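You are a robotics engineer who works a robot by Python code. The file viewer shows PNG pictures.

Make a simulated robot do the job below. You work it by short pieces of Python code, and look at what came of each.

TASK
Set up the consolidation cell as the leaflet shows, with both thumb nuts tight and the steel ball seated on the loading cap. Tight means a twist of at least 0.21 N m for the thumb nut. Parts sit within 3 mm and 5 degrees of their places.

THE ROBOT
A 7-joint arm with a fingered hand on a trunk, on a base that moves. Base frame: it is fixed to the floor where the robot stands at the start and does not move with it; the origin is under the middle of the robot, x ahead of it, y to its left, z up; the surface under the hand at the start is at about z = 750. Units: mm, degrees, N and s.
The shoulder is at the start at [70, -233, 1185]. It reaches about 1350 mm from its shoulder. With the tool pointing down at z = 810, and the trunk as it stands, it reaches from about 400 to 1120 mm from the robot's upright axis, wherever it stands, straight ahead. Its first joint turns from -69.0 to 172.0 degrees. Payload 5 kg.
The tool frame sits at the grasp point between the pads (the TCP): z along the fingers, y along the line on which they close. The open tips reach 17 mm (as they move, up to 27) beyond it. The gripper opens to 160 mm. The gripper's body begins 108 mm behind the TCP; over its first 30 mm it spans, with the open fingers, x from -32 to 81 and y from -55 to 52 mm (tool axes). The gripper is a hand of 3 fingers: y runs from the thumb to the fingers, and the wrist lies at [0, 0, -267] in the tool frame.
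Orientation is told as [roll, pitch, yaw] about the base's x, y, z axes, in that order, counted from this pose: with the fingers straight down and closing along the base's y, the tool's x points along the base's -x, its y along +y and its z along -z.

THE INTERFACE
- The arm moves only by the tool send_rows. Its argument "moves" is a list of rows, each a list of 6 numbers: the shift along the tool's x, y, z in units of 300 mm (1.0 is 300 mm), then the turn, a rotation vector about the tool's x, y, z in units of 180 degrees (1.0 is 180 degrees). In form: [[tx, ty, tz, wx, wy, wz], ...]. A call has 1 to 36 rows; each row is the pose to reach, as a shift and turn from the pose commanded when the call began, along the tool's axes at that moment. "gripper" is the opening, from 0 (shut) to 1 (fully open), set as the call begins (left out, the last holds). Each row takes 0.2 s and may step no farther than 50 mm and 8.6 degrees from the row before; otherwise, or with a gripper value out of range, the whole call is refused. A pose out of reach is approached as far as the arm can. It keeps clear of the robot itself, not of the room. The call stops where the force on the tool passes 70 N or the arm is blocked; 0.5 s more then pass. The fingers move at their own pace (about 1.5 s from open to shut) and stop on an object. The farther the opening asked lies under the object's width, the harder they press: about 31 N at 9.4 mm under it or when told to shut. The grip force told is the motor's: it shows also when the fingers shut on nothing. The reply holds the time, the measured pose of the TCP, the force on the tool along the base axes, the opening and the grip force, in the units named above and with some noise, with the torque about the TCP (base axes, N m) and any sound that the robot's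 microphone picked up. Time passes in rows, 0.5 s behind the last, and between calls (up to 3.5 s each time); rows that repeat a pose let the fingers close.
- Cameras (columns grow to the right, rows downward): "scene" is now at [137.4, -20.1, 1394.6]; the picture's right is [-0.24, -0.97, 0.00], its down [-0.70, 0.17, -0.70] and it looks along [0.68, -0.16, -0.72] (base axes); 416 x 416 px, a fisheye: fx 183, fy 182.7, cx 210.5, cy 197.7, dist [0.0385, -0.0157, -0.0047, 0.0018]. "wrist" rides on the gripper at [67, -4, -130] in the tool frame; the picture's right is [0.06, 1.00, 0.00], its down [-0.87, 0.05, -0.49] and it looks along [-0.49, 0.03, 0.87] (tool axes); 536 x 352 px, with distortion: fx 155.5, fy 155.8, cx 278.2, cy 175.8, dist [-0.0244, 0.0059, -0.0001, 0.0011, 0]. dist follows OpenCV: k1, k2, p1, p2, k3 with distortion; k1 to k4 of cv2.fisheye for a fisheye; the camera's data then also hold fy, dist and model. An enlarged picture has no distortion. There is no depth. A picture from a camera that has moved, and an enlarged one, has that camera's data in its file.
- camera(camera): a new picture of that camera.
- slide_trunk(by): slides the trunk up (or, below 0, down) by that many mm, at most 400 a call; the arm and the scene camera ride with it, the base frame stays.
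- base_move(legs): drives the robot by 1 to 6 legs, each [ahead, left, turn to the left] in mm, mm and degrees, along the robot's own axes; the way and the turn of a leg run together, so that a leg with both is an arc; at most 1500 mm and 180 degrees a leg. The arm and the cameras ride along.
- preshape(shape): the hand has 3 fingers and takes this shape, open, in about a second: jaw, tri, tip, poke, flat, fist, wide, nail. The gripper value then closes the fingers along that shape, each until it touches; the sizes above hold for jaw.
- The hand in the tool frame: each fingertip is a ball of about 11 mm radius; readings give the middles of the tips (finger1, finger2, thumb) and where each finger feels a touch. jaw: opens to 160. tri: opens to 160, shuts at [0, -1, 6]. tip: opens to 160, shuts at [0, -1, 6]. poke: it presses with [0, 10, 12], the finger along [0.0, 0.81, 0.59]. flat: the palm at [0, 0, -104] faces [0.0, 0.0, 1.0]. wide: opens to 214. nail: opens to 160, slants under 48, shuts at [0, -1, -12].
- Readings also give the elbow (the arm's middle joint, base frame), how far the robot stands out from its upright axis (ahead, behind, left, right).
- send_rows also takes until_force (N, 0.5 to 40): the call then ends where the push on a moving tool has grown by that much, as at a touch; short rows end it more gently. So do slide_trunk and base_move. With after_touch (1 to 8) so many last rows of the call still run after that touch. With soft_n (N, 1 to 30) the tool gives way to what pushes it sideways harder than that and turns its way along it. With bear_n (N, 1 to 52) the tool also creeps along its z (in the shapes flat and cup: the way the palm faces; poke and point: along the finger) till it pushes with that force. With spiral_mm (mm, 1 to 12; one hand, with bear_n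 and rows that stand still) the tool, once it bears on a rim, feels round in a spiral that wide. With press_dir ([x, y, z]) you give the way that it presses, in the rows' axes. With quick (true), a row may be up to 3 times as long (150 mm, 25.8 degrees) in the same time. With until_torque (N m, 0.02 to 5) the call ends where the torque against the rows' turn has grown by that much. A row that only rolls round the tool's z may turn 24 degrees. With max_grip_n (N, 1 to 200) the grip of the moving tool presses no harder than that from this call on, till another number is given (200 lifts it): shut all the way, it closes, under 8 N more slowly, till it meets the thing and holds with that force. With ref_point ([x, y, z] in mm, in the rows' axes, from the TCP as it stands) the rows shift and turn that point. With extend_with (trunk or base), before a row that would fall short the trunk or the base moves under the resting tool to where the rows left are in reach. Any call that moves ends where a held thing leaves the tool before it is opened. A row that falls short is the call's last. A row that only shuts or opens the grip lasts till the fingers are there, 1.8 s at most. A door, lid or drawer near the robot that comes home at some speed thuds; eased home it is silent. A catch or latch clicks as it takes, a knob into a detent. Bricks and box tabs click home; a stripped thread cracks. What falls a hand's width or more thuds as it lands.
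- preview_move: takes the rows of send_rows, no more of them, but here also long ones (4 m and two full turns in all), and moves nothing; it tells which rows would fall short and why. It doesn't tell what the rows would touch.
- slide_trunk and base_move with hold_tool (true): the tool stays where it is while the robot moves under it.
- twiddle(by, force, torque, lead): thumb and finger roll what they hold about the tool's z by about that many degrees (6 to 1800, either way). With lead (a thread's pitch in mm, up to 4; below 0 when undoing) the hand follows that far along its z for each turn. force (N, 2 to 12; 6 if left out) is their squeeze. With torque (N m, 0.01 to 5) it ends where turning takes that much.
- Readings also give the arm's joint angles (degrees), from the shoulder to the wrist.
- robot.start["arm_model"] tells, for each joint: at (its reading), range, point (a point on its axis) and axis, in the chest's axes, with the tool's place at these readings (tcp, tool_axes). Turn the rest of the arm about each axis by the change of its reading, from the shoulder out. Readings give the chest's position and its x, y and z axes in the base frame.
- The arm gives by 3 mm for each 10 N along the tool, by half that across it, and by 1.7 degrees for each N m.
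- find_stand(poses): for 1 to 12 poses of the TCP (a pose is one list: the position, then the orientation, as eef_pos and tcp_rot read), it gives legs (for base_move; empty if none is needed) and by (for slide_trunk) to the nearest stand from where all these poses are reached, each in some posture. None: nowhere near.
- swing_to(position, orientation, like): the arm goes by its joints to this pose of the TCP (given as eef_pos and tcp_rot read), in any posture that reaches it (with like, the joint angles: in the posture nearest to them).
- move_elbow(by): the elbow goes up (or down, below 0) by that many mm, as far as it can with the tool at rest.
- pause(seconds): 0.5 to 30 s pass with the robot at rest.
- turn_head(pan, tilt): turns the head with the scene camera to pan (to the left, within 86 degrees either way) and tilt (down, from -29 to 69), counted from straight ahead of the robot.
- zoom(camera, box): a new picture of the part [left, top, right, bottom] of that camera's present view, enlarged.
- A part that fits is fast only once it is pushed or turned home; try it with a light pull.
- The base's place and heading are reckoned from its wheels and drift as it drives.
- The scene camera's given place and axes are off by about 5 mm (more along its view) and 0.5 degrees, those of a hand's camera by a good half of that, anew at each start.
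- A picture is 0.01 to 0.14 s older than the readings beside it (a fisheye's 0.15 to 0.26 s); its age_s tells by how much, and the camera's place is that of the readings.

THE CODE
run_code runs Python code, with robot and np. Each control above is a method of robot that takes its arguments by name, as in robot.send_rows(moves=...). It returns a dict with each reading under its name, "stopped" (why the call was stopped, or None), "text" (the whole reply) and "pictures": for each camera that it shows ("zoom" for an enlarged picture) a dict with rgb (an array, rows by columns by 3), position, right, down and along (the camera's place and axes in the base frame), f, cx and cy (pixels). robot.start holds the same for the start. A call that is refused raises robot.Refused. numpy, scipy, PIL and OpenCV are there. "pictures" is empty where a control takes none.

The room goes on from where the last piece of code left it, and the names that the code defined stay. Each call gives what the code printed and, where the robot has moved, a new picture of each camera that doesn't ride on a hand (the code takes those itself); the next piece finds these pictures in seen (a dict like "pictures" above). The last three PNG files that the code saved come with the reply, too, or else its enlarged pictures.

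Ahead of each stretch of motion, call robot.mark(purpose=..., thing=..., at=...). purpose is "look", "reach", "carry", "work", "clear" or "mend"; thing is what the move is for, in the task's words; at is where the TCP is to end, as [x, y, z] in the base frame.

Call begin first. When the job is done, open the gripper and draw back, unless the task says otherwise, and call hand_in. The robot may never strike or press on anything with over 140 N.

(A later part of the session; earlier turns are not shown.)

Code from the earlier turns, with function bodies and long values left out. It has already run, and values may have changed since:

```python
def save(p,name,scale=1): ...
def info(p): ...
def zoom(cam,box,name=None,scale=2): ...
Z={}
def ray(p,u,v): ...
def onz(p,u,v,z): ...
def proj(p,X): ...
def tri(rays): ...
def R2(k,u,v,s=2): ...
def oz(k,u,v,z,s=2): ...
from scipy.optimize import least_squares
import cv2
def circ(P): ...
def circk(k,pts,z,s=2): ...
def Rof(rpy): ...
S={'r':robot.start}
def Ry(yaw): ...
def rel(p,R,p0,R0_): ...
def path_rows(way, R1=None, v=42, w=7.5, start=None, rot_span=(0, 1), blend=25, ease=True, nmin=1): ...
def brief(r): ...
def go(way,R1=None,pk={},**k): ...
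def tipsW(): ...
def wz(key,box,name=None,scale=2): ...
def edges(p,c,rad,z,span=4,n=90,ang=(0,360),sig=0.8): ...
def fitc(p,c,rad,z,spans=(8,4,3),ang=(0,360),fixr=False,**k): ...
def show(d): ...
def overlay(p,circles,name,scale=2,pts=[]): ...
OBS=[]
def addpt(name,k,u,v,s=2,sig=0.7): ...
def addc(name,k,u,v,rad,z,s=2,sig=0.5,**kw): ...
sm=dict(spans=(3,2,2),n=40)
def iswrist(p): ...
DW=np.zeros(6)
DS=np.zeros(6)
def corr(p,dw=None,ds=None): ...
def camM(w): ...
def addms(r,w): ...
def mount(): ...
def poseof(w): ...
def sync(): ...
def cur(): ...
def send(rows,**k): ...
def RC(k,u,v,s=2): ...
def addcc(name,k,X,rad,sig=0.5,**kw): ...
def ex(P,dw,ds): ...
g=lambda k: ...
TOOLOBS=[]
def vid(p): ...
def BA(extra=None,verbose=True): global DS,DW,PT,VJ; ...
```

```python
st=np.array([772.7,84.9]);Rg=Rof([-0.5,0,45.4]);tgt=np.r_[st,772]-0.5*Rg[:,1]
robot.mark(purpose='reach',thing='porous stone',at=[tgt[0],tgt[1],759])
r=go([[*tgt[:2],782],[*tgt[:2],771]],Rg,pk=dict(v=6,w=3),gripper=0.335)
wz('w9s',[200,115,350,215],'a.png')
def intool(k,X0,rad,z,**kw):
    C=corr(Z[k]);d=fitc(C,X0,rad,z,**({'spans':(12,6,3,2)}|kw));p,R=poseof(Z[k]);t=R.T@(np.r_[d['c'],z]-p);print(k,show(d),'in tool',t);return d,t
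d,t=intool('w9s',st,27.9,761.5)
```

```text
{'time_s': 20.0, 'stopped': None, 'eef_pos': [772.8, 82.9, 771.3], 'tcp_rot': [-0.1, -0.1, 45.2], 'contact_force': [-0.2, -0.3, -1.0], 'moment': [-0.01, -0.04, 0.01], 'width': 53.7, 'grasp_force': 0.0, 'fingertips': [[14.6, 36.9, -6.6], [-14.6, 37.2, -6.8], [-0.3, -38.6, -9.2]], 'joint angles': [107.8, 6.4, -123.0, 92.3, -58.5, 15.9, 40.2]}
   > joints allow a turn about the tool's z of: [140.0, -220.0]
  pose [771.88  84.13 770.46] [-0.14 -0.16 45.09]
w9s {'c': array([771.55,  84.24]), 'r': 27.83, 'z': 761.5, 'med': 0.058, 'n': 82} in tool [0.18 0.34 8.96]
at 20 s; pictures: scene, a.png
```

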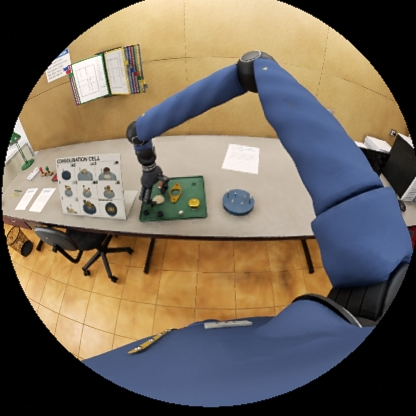

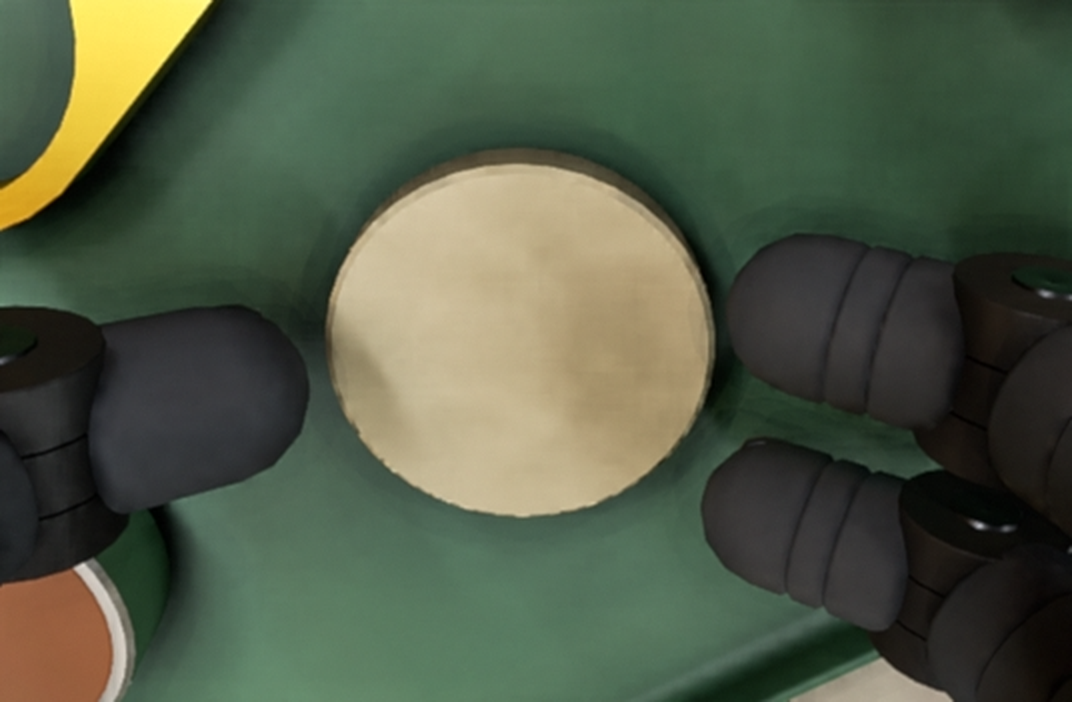

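```python
p,R=cur();Rg=Rof([1.3,0,45.2])
r=go([[p[0],p[1],754]],Rg,pk=dict(v=2.5,ease=False,rot_span=(0,0.4)),until_force=3)
wz('w10s',[200,115,350,225],'a.png')
d,t=intool('w10s',st,27.9,761.5)
Z['h7']=zoom('scene',[135,177,180,222],'b.png')
```

```text
{'time_s': 22.1, 'stopped': "stopped in row 7: the force on the tool changed by as much as was asked; the commanded pose now lies on the row's line, as far along as the tool got", 'eef_pos': [773.2, 85.6, 760.5], 'tcp_rot': [0.9, -0.2, 45.2], 'contact_force': [-0.3, -0.8, -0.3], 'moment': [-0.04, -0.01, -0.04], 'width': 53.9, 'grasp_force': 0.0, 'fingertips': [[14.6, 36.9, -6.6], [-14.6, 37.2, -6.8], [-0.3, -38.6, -9.2]], 'joint angles': [106.6, 6.7, -123.0, 91.5, -58.0, 15.9, 39.4]}
   > joints allow a turn about the tool's z of: [140.0, -220.0]
   > stopped in row 7: the force on the tool changed by as much as was asked; the commanded pose now lies on the row's line, as far along as the tool got
  pose [773.68  83.85 759.35] [ 0.8  -0.12 45.2 ]
w10s {'c': array([772.8 ,  83.76]), 'r': 27.92, 'z': 761.5, 'med': 0.068, 'n': 80} in tool [ 0.69  0.59 -2.14]
at 22 s; pictures: scene, a.png, b.png
```

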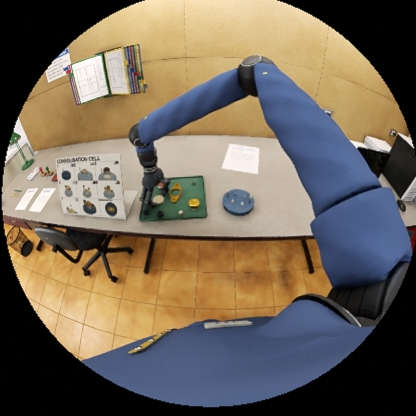

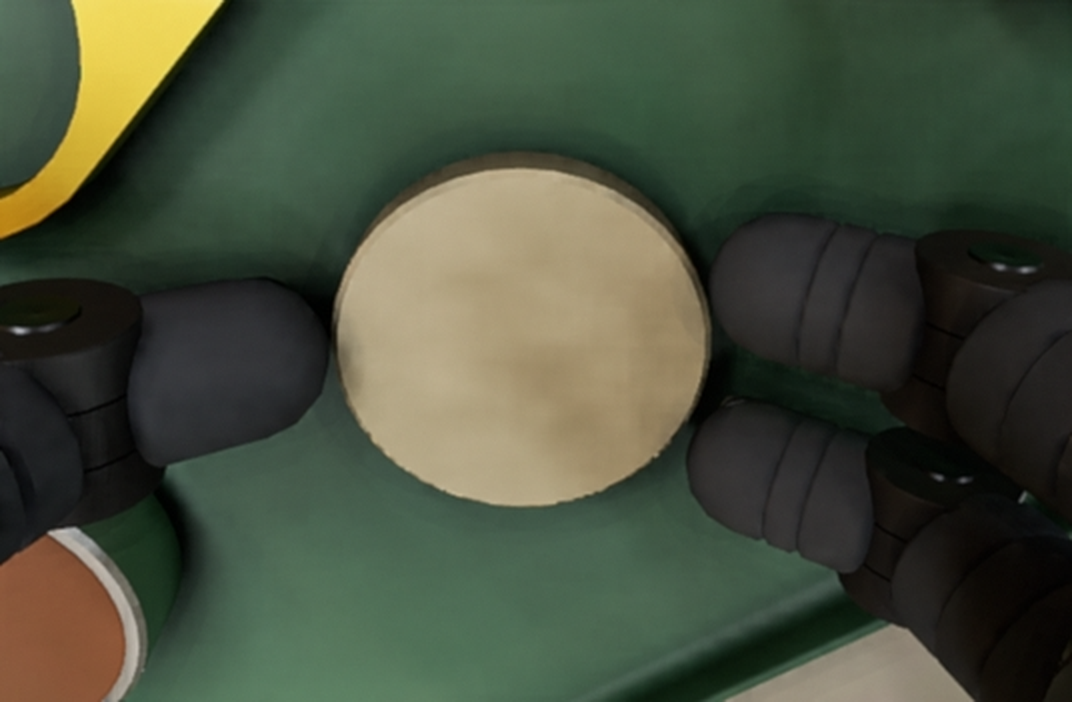

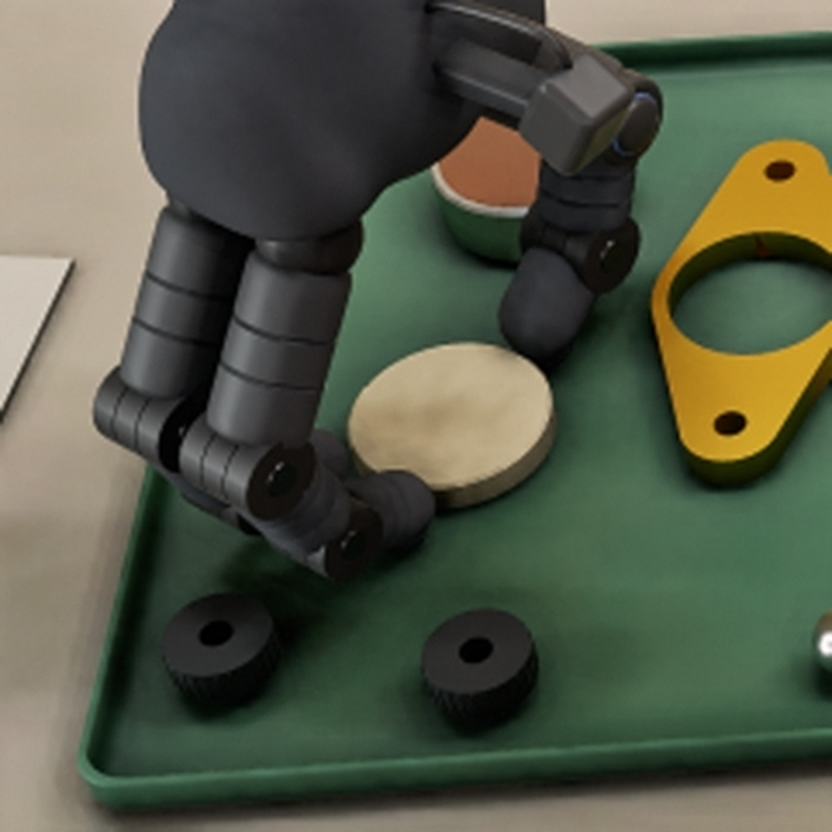

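```python
r=send([[0,0,2.5/300,0,0,0]]+[[0,0,3.2/300,0,0,0]]*5,gripper=0.2,max_grip_n=5)
wz('w11s',[200,115,350,225],'a.png')
d,t=intool('w11s',st,27.9,761.5)
Z['h7']=zoom('scene',[135,177,180,222],'b.png')
```

```text
{'time_s': 23.4, 'stopped': None, 'eef_pos': [772.5, 84.4, 754.9], 'tcp_rot': [0.9, -0.2, 45.2], 'contact_force': [-0.3, -0.4, 1.3], 'moment': [-0.01, -0.02, 0.01], 'width': 50.2, 'grasp_force': 4.4, 'fingertips': [[15.0, 33.9, -10.4], [-14.9, 34.9, -9.9], [0.7, -35.2, -11.3]], 'joint angles': [106.3, 6.6, -123.1, 91.4, -57.9, 15.8, 39.3]}
   > mean force: [-0.2, -0.87, 2.73]
   > touch: [[10.7, 26.2, -7.6], [-12.0, 27.0, -7.0], [-1.4, -26.7, -5.2]]
   > joints allow a turn about the tool's z of: [140.0, -220.0]
  pose [774.63  83.76 754.87] [ 0.85 -0.14 45.17]
w11s {'c': array([773.6 ,  83.89]), 'r': 27.76, 'z': 761.5, 'med': 0.048, 'n': 72} in tool [ 0.62  0.91 -6.62]
at 23 s; pictures: scene, a.png, b.png
```

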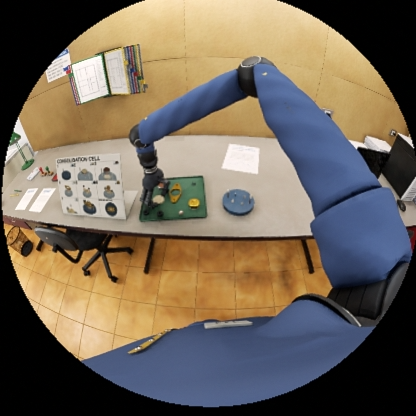

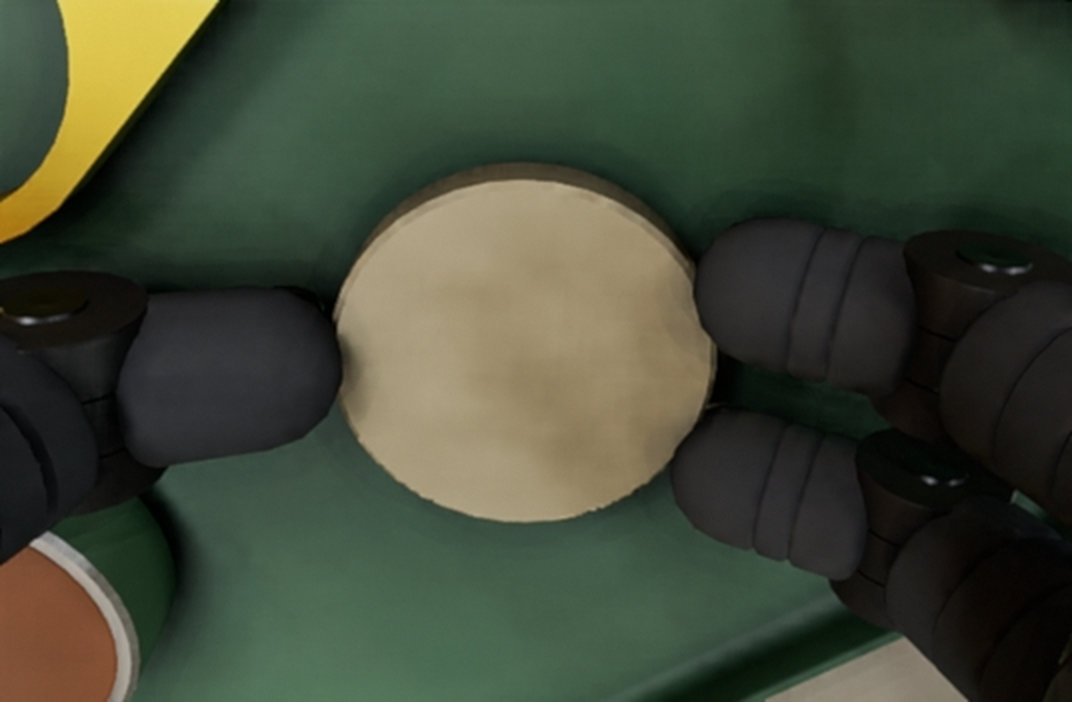

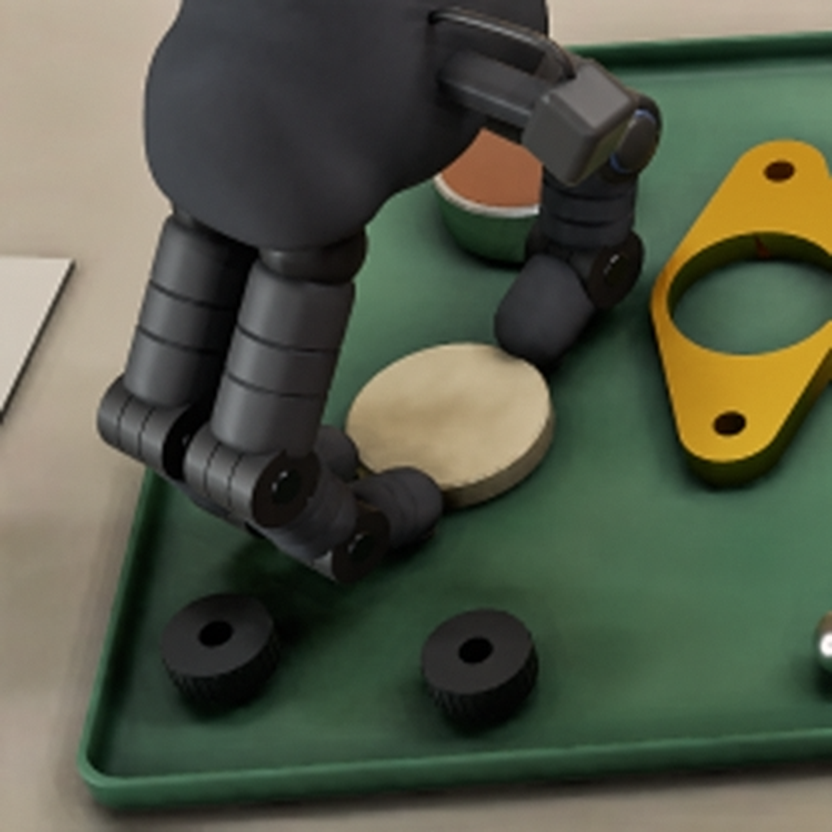

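```python
r=send([[0]*6]*4,bear_n=4)
robot.mark(purpose='carry',thing='porous stone',at=[667,-285,777])
p,R=cur()
r=go([p+[0,0,16]],pk=dict(v=6))
wz('w12s',[200,115,350,225],'a.png')
Z['h8']=zoom('scene',[135,172,180,217],'b.png')
```

```text
{'time_s': 24.6, 'stopped': None, 'eef_pos': [773.5, 84.4, 754.5], 'tcp_rot': [0.8, -0.2, 45.2], 'contact_force': [1.0, 0.6, 4.9], 'moment': [-0.03, -0.05, 0.01], 'width': 49.7, 'grasp_force': 4.9, 'fingertips': [[15.0, 33.9, -10.4], [-14.9, 34.9, -9.9], [-0.4, -35.9, -11.7]], 'joint angles': [106.2, 6.6, -123.1, 91.3, -57.9, 15.7, 39.2]}
   > mean force: [-0.1, -0.77, 2.87]
   > touch: [[11.2, 26.9, -8.1], [-12.0, 26.0, -6.6], [0.4, -27.7, -3.1]]
   > joints allow a turn about the tool's z of: [140.0, -220.0]
  pose [773.82  85.29 753.97] [ 0.86 -0.2  45.24]
{'time_s': 25.9, 'stopped': None, 'eef_pos': [774.1, 84.8, 769.5], 'tcp_rot': [0.9, -0.2, 45.2], 'contact_force': [0.5, -0.3, -0.2], 'moment': [0.0, 0.04, -0.03], 'width': 46.7, 'grasp_force': 5.2, 'fingertips': [[14.9, 33.1, -10.8], [-15.0, 33.0, -11.3], [0.3, -35.0, -11.3]], 'joint angles': [107.1, 6.9, -122.4, 91.8, -58.6, 16.4, 39.3]}
   > touch: [[8.7, 26.8, -0.6], [-8.4, 28.1, -1.9], [-3.3, -27.2, -1.1]]
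   > joints allow a turn about the tool's z of: [140.0, -220.0]
  pose [772.6   84.94 769.04] [ 0.84 -0.15 45.2 ]
at 26 s; pictures: scene, a.png, b.png
```

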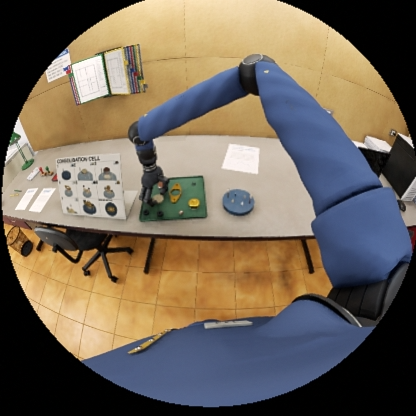

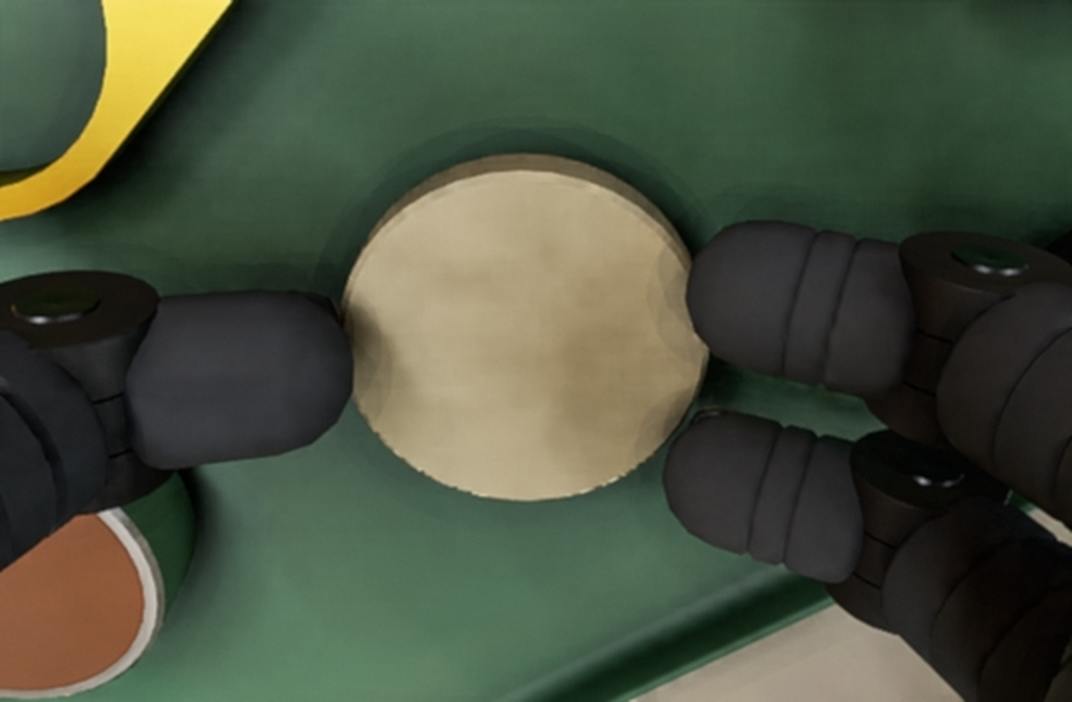

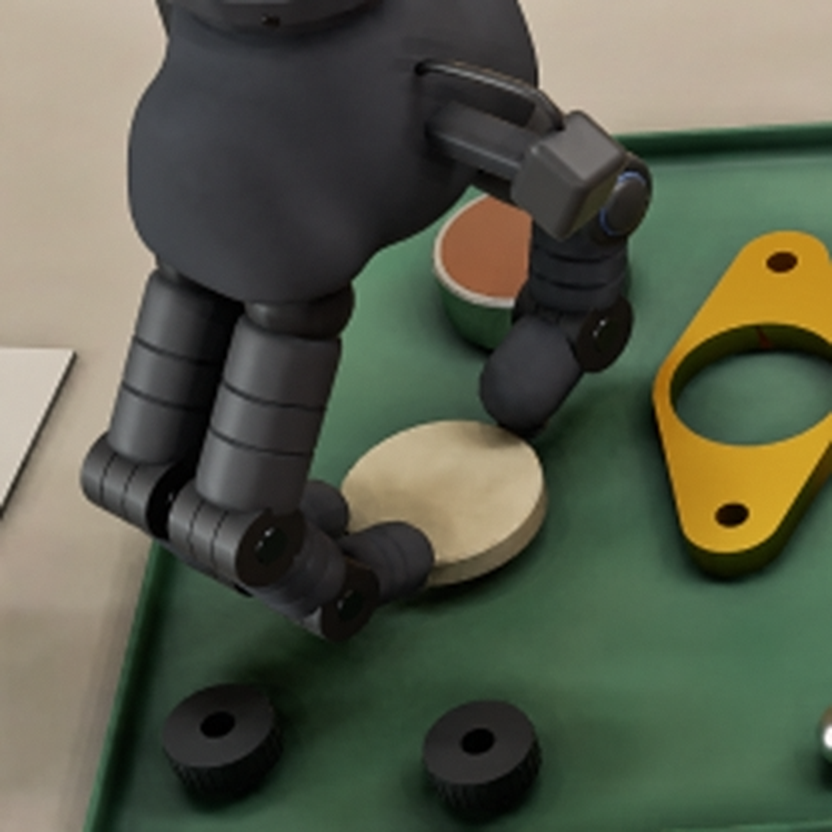

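```python
def fit3(k,X0,rad,tilt=False,spans=(10,5,3,2),ang=(0,360)):
    # circle of known radius: centre (and tilt) from one picture
    C=corr(Z[k]);d=fitc(C,X0,rad,X0[2],spans=spans,ang=ang);E=d['E']
    O=C['position'];D=np.array([ray(C,u,v)[1] for u,v in E])
    def f(x):
        n=np.array([x[3],x[4],1.]) if tilt else np.array([0,0,1.]);n/=np.linalg.norm(n)
        P=O+D*(((x[:3]-O)@n)/(D@n))[:,None];return np.linalg.norm(P-x[:3],axis=1)-rad
    s=least_squares(f,[*d['c'],X0[2],0,0],loss='cauchy',f_scale=0.1)
    p,R=poseof(Z[k]) if iswrist(Z[k]) else cur()
    print(k,'centre',s.x[:3],'tool',R.T@(s.x[:3]-p),'tilt',np.degrees(s.x[3:]),'med',np.median(np.abs(s.fun)).round(3),len(E));return s.x
for k,z in (('w9s',761.5),('w10s',761.5),('w11s',761.5),('w12s',768)):
    fit3(k,[773,84.5,z],27.9);fit3(k,[773,84.5,z],27.9,tilt=True)
Z['h9']=zoom('scene',[143,182,173,212],'a.png')
wz('w13s',[200,115,350,225]);fit3('w13s',[773,84.5,768],27.9,tilt=True)
wz('w13t',[290,150,350,200],'b.png')
```

```text
w9s centre [771.66  84.36 761.19] tool [0.03 0.21 9.4 ] tilt [0. 0.] med 0.055 82
w9s centre [771.6   84.33 761.32] tool [0.08 0.23 9.26] tilt [-0.15  0.55] med 0.043 82
w10s centre [772.75  83.72 761.64] tool [ 0.69  0.57 -2.23] tilt [0. 0.] med 0.069 80
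w10s centre [772.74  83.72 761.63] tool [ 0.69  0.58 -2.22] tilt [-0.52  0.51] med 0.053 80
w11s centre [773.83  84.14 760.87] tool [ 0.28  1.   -5.94] tilt [0. 0.] med 0.046 72
w11s centre [773.88  84.18 760.72] tool [ 0.22  1.   -5.78] tilt [-0.15 -0.12] med 0.046 72
w12s centre [772.4   85.99 767.97] tool [-0.6   0.87  1.08] tilt [0. 0.] med 0.073 78
w12s centre [772.61  86.13 767.38] tool [-0.85  0.81  1.67] tilt [-0.39 -0.46] med 0.1 78
w13s centre [772.58  86.09 767.5 ] tool [-0.8   0.8   1.55] tilt [-0.36 -0.31] med 0.089 78
at 26 s; pictures: a.png, b.png
```

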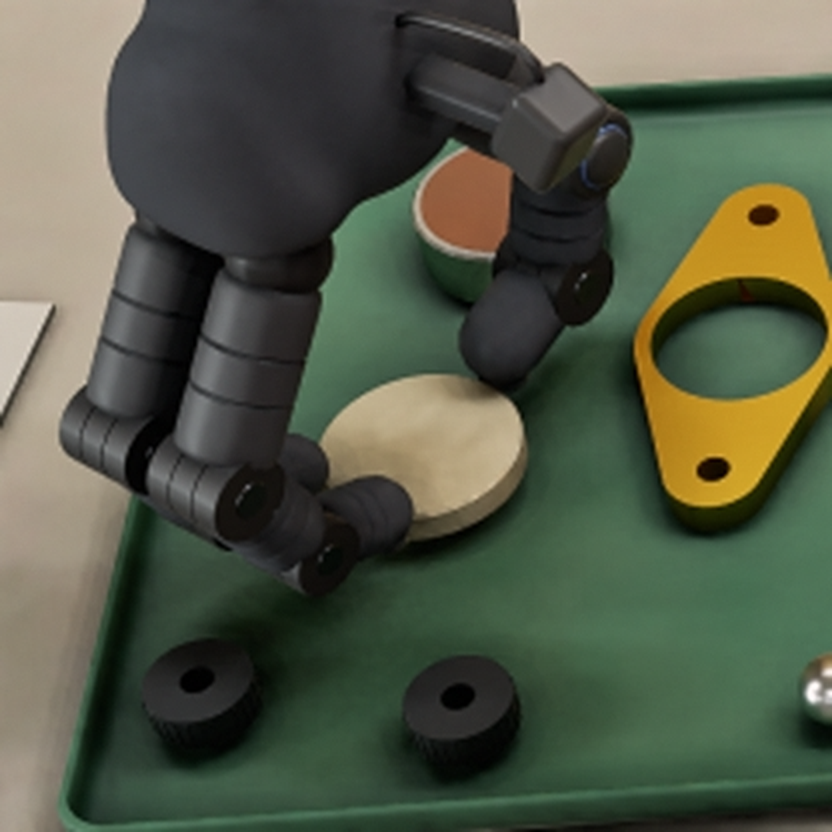

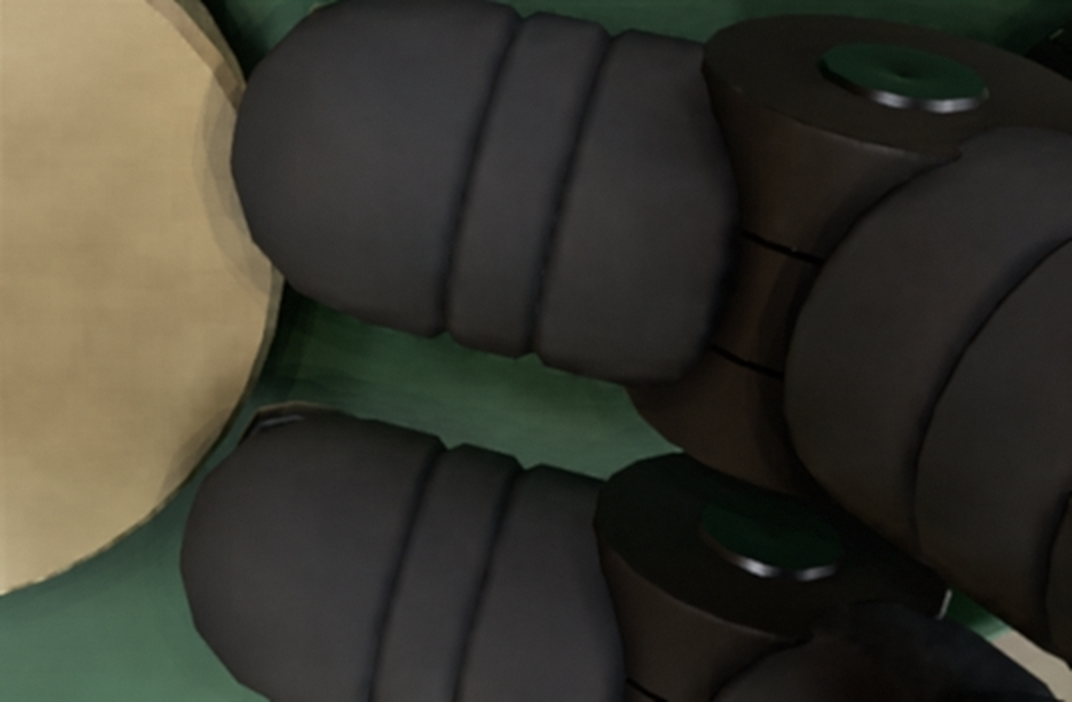

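```python
r=robot.pause(seconds=2);S['r']=r;brief(r);sync()
wz('w14s',[200,115,350,225],'a.png');fit3('w14s',[773,84.5,768],27.9,tilt=True);fit3('w14s',[773,84.5,768],27.9)
```

```text
{'time_s': 27.9, 'stopped': None, 'eef_pos': [774.1, 84.9, 769.4], 'tcp_rot': [0.9, -0.2, 45.2], 'contact_force': [-0.8, 0.3, 0.6], 'moment': [-0.02, 0.0, 0.01], 'width': 47.4, 'grasp_force': 5.2, 'fingertips': [[14.4, 33.5, -12.6], [-15.4, 33.6, -11.9], [0.2, -35.0, -12.9]], 'joint angles': [107.1, 6.9, -122.4, 91.8, -58.6, 16.4, 39.3]}
   > mean force: [-0.02, -0.03, -0.34]
   > touch: [[8.4, 27.4, -0.5], [-9.5, 27.8, -0.5], [-2.0, -27.3, -1.6]]
  pose [772.67  84.93 769.05] [ 0.84 -0.15 45.21]
w14s centre [772.63  86.14 768.15] tool [-0.83  0.87  0.91] tilt [-0.81 -0.29] med 0.069 76
w14s centre [772.37  85.94 768.95] tool [-0.51  0.93  0.12] tilt [0. 0.] med 0.071 76
at 28 s; pictures: scene, a.png
```

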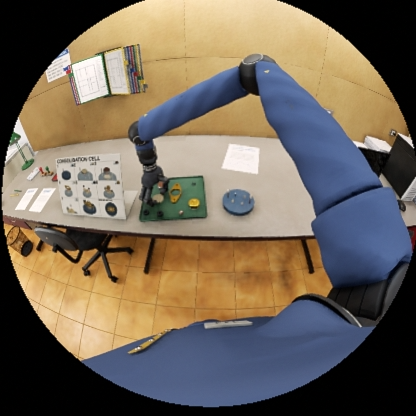

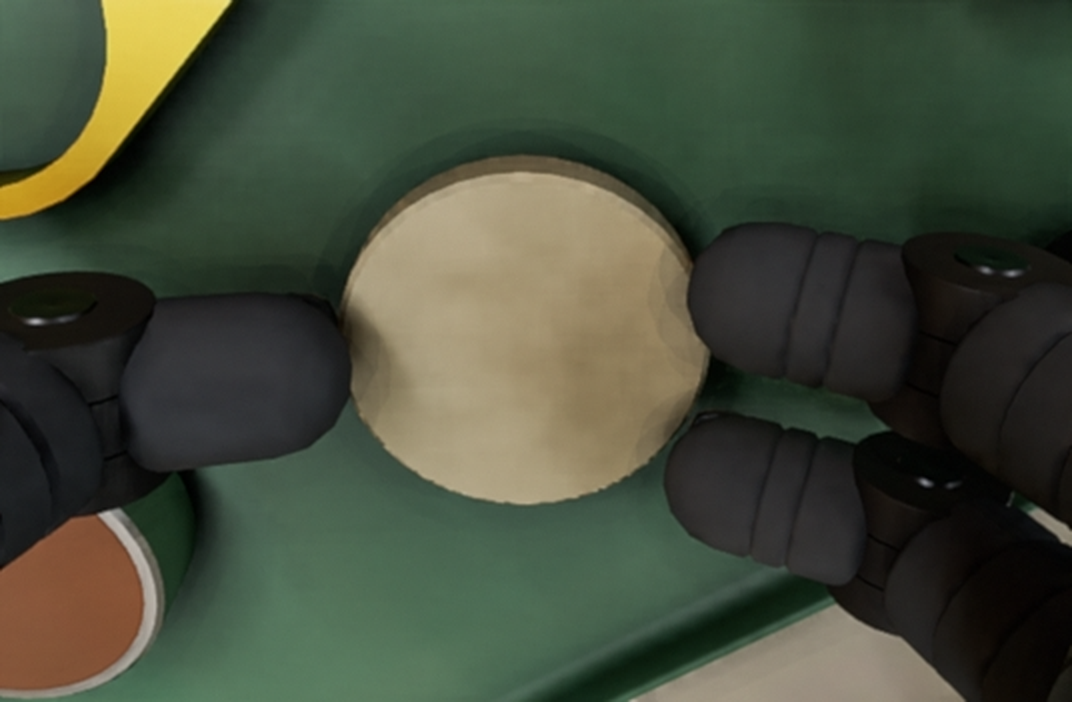

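```python
BC=np.array([667.1,-284.9]);YAW=55.25
Rg=Rof([0.5,0,YAW]);off=np.array([-0.6,0.9,0])
tgt=np.r_[BC,812]-Rg@off
robot.mark(purpose='carry',thing='porous stone',at=[tgt[0],tgt[1],782])
p,R=cur()
r=go([[p[0]-5,p[1]-15,815],[tgt[0]+25,tgt[1]+90,853],[tgt[0],tgt[1],853],[tgt[0],tgt[1],812]],Rg,pk=dict(v=26,blend=30,rot_span=(0.1,0.75)))
wz('w15',[190,70,360,250],'a.png')
Z['h10']=zoom('scene',[213,170,263,220],'b.png')
```

```text
{'time_s': 32.9, 'stopped': None, 'eef_pos': [668.3, -286.7, 813.3], 'tcp_rot': [0.8, 0.0, 55.4], 'contact_force': [0.1, -0.8, -0.6], 'moment': [0.02, 0.01, 0.01], 'width': 47.0, 'grasp_force': 5.0, 'fingertips': [[14.4, 33.5, -12.6], [-15.2, 34.3, -10.8], [0.2, -35.0, -12.9]], 'joint angles': [115.9, 45.7, -127.1, 117.5, -66.1, 8.3, 12.3]}
   > touch: [[8.8, 27.0, -1.1], [-9.3, 28.3, -1.1], [-2.8, -26.9, -2.1]]
   > joints allow a turn about the tool's z of: [160.0, -180.0]
  pose [ 669.02 -286.37  811.92] [ 0.86 -0.06 55.21]
at 33 s; pictures: scene, a.png, b.png
```

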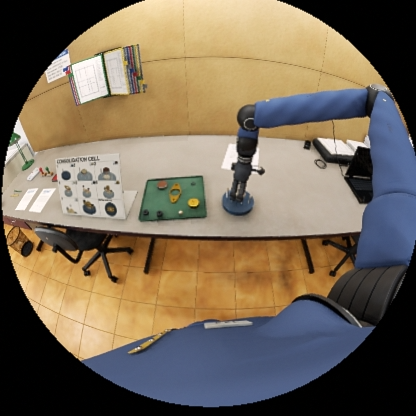

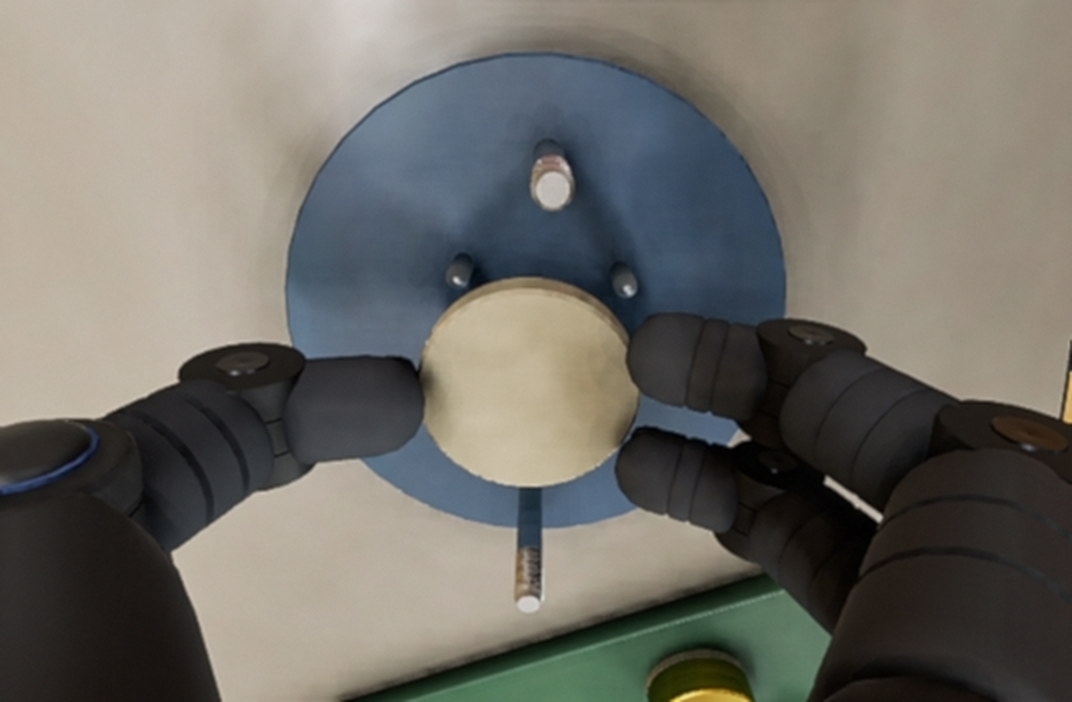

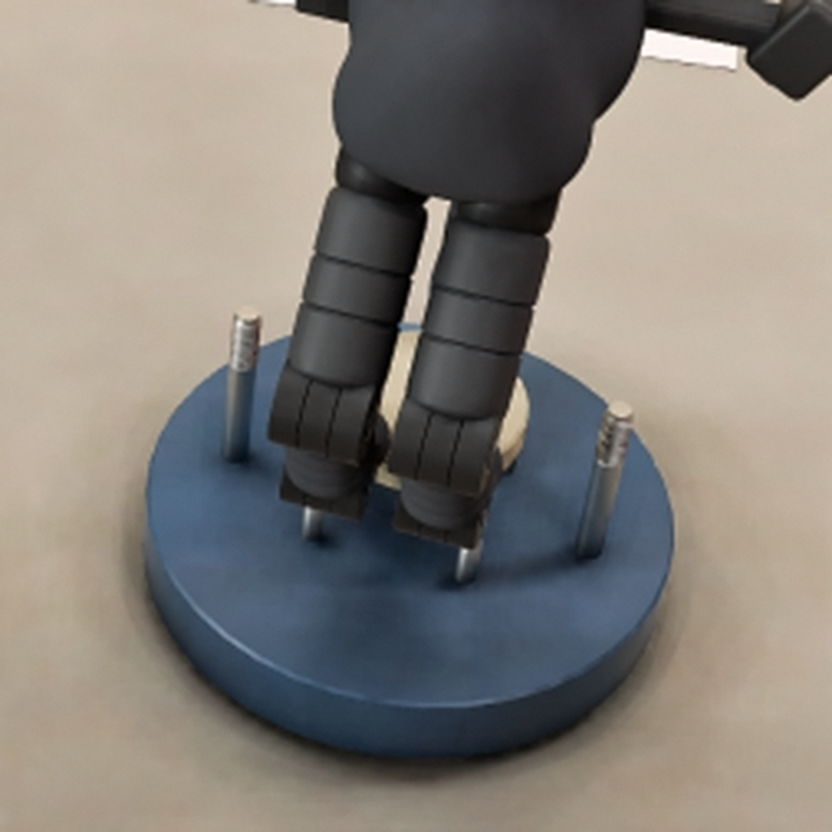

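```python
wz('w16a',[235,95,325,160],'a.png');wz('w16b',[230,190,320,250],'b.png');wz('w16s',[225,130,325,210]);wz('w16',[190,70,360,250])
print(Z['w16']['position'],Z['w15']['position'])
xs=fit3('w16s',[668,-285,812],27.9,spans=(14,8,3,2));xs=fit3('w16s',xs[:3],27.9,tilt=True,spans=(3,2))
C=corr(Z['w16']);db=fitc(C,BC,75,774.3,spans=(6,3,2),n=180);print(show(db))
C=corr(Z['bb']);print(show(fitc(C,BC,75,774.3,spans=(4,3,2),n=180)))
overlay(corr(Z['w16']),[(db['c'],db['r'],774.3),(xs[:2],27.9,xs[2])],'c.png',pts=[PT[k] for k in ('pinA','pinB','pinC','pinD','studLtop')])
```

```text
[ 635.9 -343.6  942. ] [ 635.9 -343.6  942. ]
w16s centre [ 667.16 -287.2   816.18] tool [ 1.74  1.12 -4.25] tilt [0. 0.] med 0.097 60
w16s centre [ 667.51 -286.85  815.02] tool [ 1.25  1.01 -3.09] tilt [-0.78 -1.01] med 0.064 63
{'c': array([ 667.39, -283.54]), 'r': 74.48, 'z': 774.3, 'med': 0.09, 'n': 148}
{'c': array([ 666.38, -284.44]), 'r': 75.27, 'z': 774.3, 'med': 0.101, 'n': 158}
at 33 s; pictures: a.png, b.png, c.png
```

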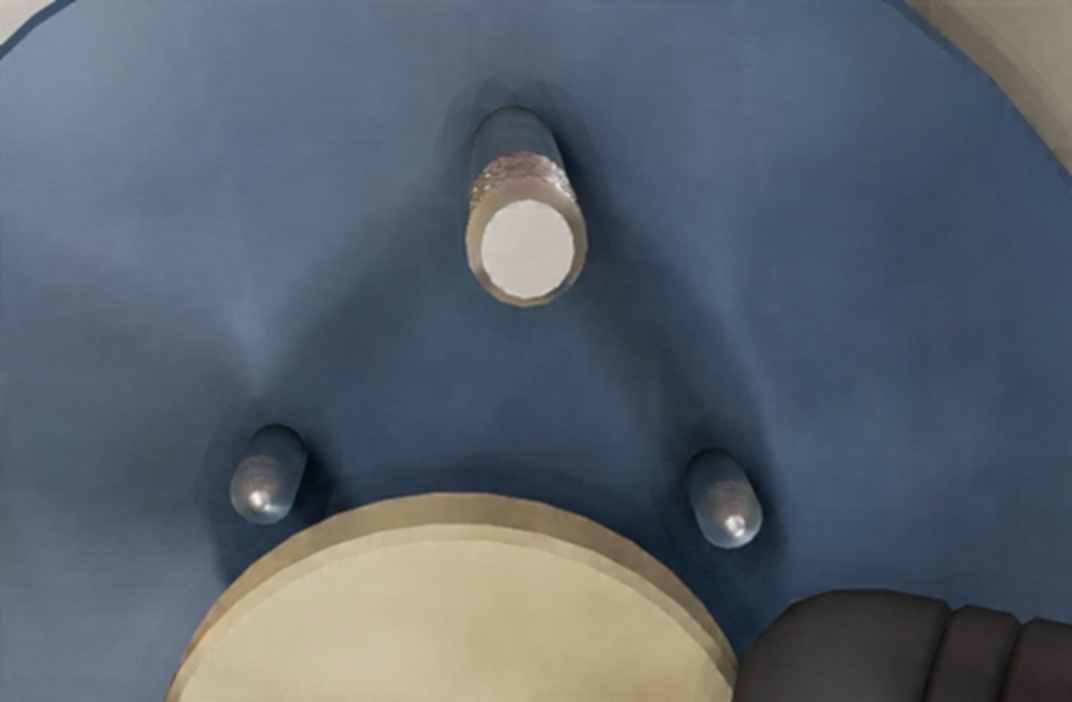

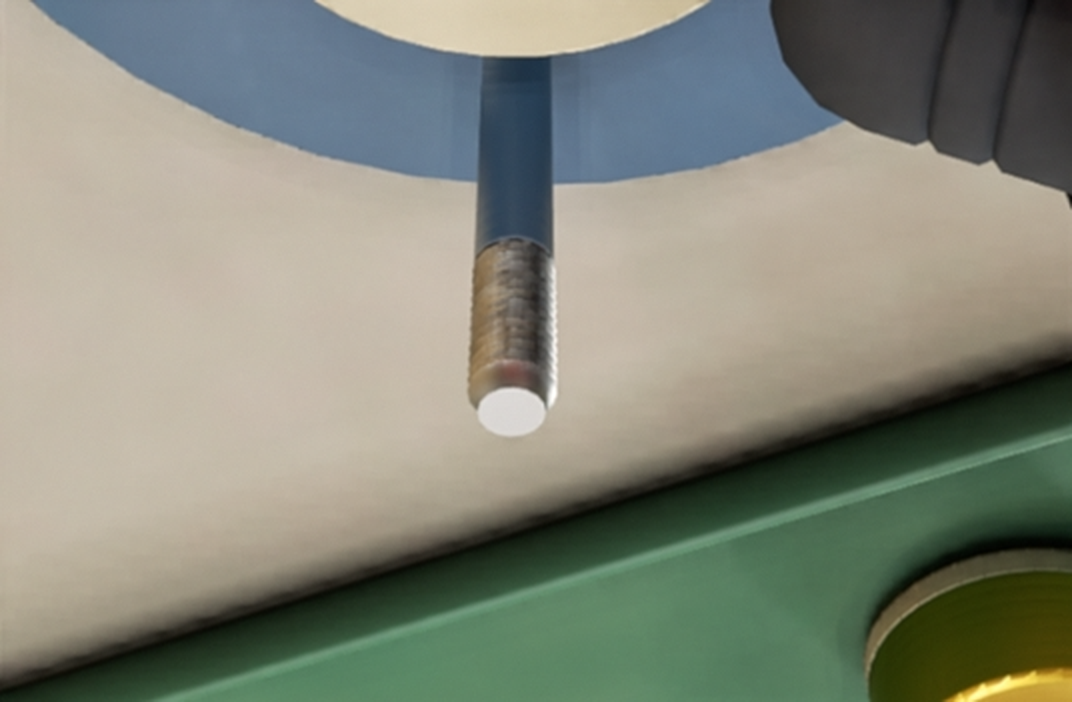

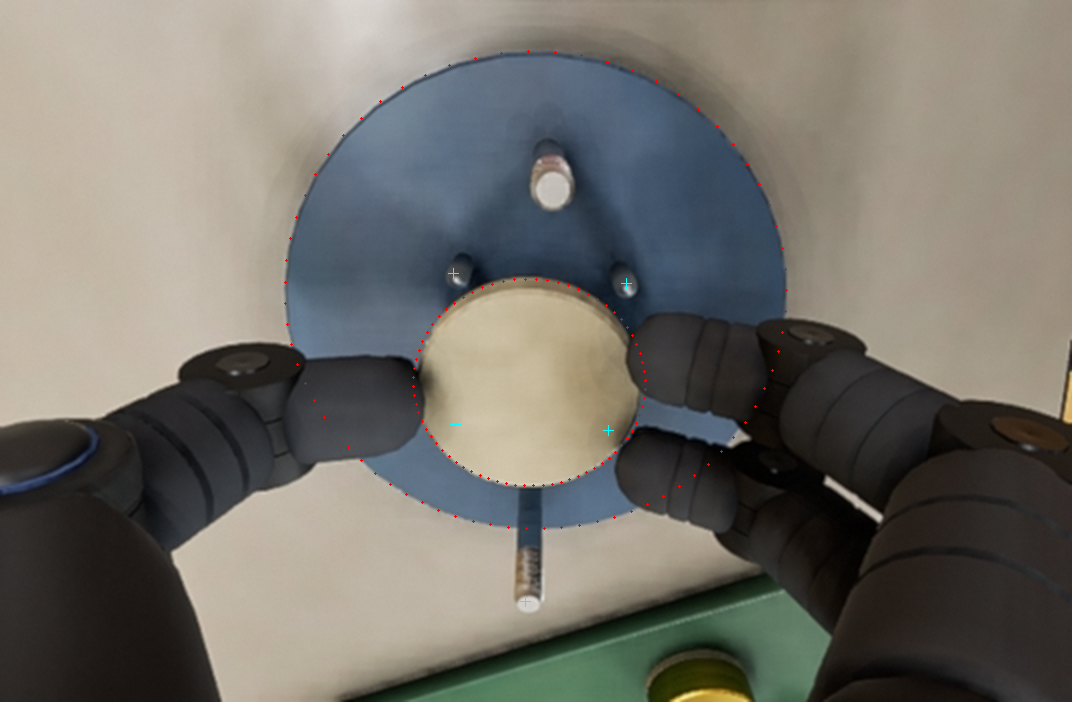

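```python
p,R=poseof(Z['w16s'])
xs=fit3('w16s',p+R@np.array([-0.6,0.9,0.3]),27.9,spans=(3,2,2))
addc('studLtop','w16b',511,411,3.0,830.7,spans=(4,2,2),n=40);addc('studRtop','w16a',527,248,3.0,830.7,spans=(4,2,2),n=40)
addpt('studRtop','b',646,277,sig=1.0)
addpt('pinC','w16a',257,500,sig=2.5);addpt('pinD','w16a',736,527,sig=2.5)
addcc('base','w16',np.r_[BC,774.3],74.8,spans=(6,3,2),n=180);addcc('base','bb',np.r_[BC,774.3],75,spans=(4,3,2),n=180,sig=1.5)
def ex(P,dw,ds): return [(P['hN'][2]-P['hF'][2])/.1,(P['hN'][2]-P['bore'][2])/.1,(P['nut1'][2]-P['nut2'][2])/.1,(P['stone'][2]-761.8)/1.0,(P['studLtop'][2]-P['studRtop'][2])/.1,(P['base'][2]-P['studLbase'][2])/.5,(np.linalg.norm(P['hN']-P['hF'])-np.linalg.norm(P['studLtop']-P['studRtop']))/0.15,*((P['studLtop']+P['studRtop'])/2-P['base'])[:2]/0.3,*((P['studLtop']+P['studRtop'])/2-sum(P['pin'+k] for k in 'ABCD')/4)[:2]/0.3]+[(P['pinA'][2]-P[k][2])/.1 for k in('pinB','pinC','pinD')]
BA(ex)
print(np.linalg.norm(PT['studLtop']-PT['studRtop']),np.degrees(np.arctan2(*(PT['studLtop']-PT['studRtop'])[[1,0]])),np.linalg.norm(PT['pinA']-PT['pinD']),np.linalg.norm(PT['pinB']-PT['pinC']))
xs=fit3('w16s',p+R@np.array([-0.6,0.9,0.3]),27.9,spans=(3,2,2))
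C=corr(Z['w16']);db=fitc(C,BC,75,PT['base'][2],spans=(6,3,2),n=180);print(show(db))
sL=fitc(corr(Z['w16b']),PT['studLtop'],3,PT['studLtop'][2],spans=(6,3,2),n=40)['c'];sR=fitc(corr(Z['w16a']),PT['studRtop'],3,PT['studLtop'][2],spans=(8,3,2),n=40)['c'];print(sL,sR,(sL+sR)/2,np.linalg.norm(sL-sR))
```

```text
w16s centre [ 668.39 -285.89  813.75] tool [-0.04  0.82 -1.83] tilt [0. 0.] med 0.089 56
studLtop w16b {'c': array([ 701.64, -242.58]), 'r': 2.95, 'z': 830.7, 'med': 0.018, 'n': 40}
studRtop w16a {'c': array([ 643.25, -327.21]), 'r': 2.94, 'z': 830.7, 'med': 0.014, 'n': 40}
base w16 {'c': array([ 667.39, -283.54]), 'r': 74.48, 'z': np.float64(774.3), 'med': 0.09, 'n': 148}
base bb {'c': array([ 666.38, -284.44]), 'r': 75.27, 'z': np.float64(774.3), 'med': 0.101, 'n': 158}
DW [ 4.74 -1.02 -1.55 -0.07  0.24  0.11] +- [0.48 0.57 1.34 0.15 0.1  0.1 ]
DS [-2.17  0.44  1.95 -0.34  0.05 -0.12] +- [2.32 2.32 2.01 0.16 0.15 0.11] cost 13.761412635886025
jit [array([-0.14, -0.42, -0.2 ]), array([-0.16, -0.26,  0.27]), array([-0.41,  1.25,  0.51]), array([ 0.76, -0.37, -0.34])]
ball [666.01 -11.82 761.93] +- [1.06 0.88 1.47]
base [ 667.61 -282.91  773.21] +- [0.84 0.92 1.44]
bore [801.8   -3.4  761.43] +- [0.67 0.73 1.1 ]
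cap [701.84 -79.65 779.  ] +- [0.73 0.78 1.17]
hF [852.63 -15.81 761.43] +- [0.73 0.75 1.1 ]
hN [751.08   8.97 761.43] +- [0.65 0.72 1.1 ]
nut1 [702.09 145.89 766.87] +- [0.69 0.71 0.98]
nut2 [680.84  80.46 766.86] +- [0.68 0.71 0.97]
pinA [ 698.68 -277.2   791.08] +- [0.94 1.01 1.35]
pinB [ 661.8  -251.7   791.08] +- [0.91 0.96 1.35]
pinC [ 673.23 -313.95  791.07] +- [0.91 0.99 1.36]
pinD [ 636.36 -288.45  791.09] +- [0.88 0.96 1.35]
soil [862.71  56.31 775.96] +- [1.41 0.74 1.73]
stone [770.01  88.06 761.41] +- [0.64 0.7  0.9 ]
studLbase [ 697.2  -240.28  773.41] +- [1.   1.08 1.42]
studLtop [ 697.23 -239.76  830.23] +- [0.78 0.85 1.29]
studRtop [ 637.92 -325.8   830.24] +- [0.87 0.95 1.29]
104.49527350587431 55.42125523474042 63.325497148519574 63.29323293031978
w16s centre [ 668.47 -285.9   813.07] tool [-0.08  0.74 -1.15] tilt [0. 0.] med 0.11 28
{'c': array([ 667.76, -282.84]), 'r': 74.77, 'z': np.float64(773.211262388051), 'med': 0.088, 'n': 147}
[ 697.22 -239.75] [ 638.08 -325.57] [ 667.65 -282.66] 104.23340540967493
at 33 s; pictures: none, as the robot has not moved
```

```python
p,R=cur();Rg=Rof([0.5,0,55.4])
tgt=p+np.array([-0.8,3.1,0]);tgt[2]=802.5
r=go([tgt],Rg,pk=dict(v=4))
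def basecheck(k,z=None):
    wz(k,[190,70,360,250]);wz(k+'a',[235,95,325,175]);wz(k+'b',[230,190,320,290])
    db=fitc(corr(Z[k]),PT['base'],74.8,PT['base'][2],spans=(6,3,2),n=180)
    sL=fitc(corr(Z[k+'b']),PT['studLtop'],3,PT['studLtop'][2],spans=(10,5,2),n=40);sR=fitc(corr(Z[k+'a']),PT['studRtop'],3,PT['studLtop'][2],spans=(12,5,2),n=40)
    print('base',show(db),'\n L',show(sL),'\n R',show(sR),'\n mid',(sL['c']+sR['c'])/2,np.linalg.norm(sL['c']-sR['c']))
    return db['c'],sL['c'],sR['c']
bc,sL,sR=basecheck('w17')
wz('w17s',[225,130,325,210]);p,R=cur()
xs=fit3('w17s',p+R@np.array([-0.1,0.8,-1.2]),27.9,spans=(3,2,2));print(p+R@np.array([-0.1,0.8,-1.2]))
save(Z['w17'],'a.png',2)
```

```text
{'time_s': 34.0, 'stopped': None, 'eef_pos': [669.0, -284.7, 801.6], 'tcp_rot': [0.4, -0.2, 55.8], 'contact_force': [0.1, 0.4, -0.7], 'moment': [0.02, -0.02, 0.01], 'width': 47.0, 'grasp_force': 5.2, 'fingertips': [[14.4, 33.5, -12.6], [-15.2, 34.3, -10.8], [0.2, -35.0, -12.9]], 'joint angles': [115.0, 45.5, -127.1, 117.6, -65.5, 6.9, 12.1]}
   > touch: [[9.0, 26.9, -0.5], [-9.8, 28.2, -0.9], [-3.3, -27.2, -1.7]]
   > joints allow a turn about the tool's z of: [160.0, -180.0]
  pose [ 671.08 -284.79  803.47] [ 0.34 -0.21 55.83]
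base {'c': array([ 670.06, -283.37]), 'r': 75.52, 'z': np.float64(773.211262388051), 'med': 0.078, 'n': 150} 
 L {'c': array([ 702.28, -236.51]), 'r': 6.02, 'z': np.float64(830.2346473757326), 'med': 0.115, 'n': 23} 
 R {'c': array([ 639.33, -326.48]), 'r': 3.3, 'z': np.float64(830.2346473757326), 'med': 0.047, 'n': 20} 
 mid [ 670.8 -281.5] 109.80153003574341
w17s centre [ 670.28 -284.62  806.16] tool [ 0.3   0.77 -2.69] tilt [0. 0.] med 0.102 52
[ 670.48 -284.26  804.67]
at 34 s; pictures: scene, a.png
```

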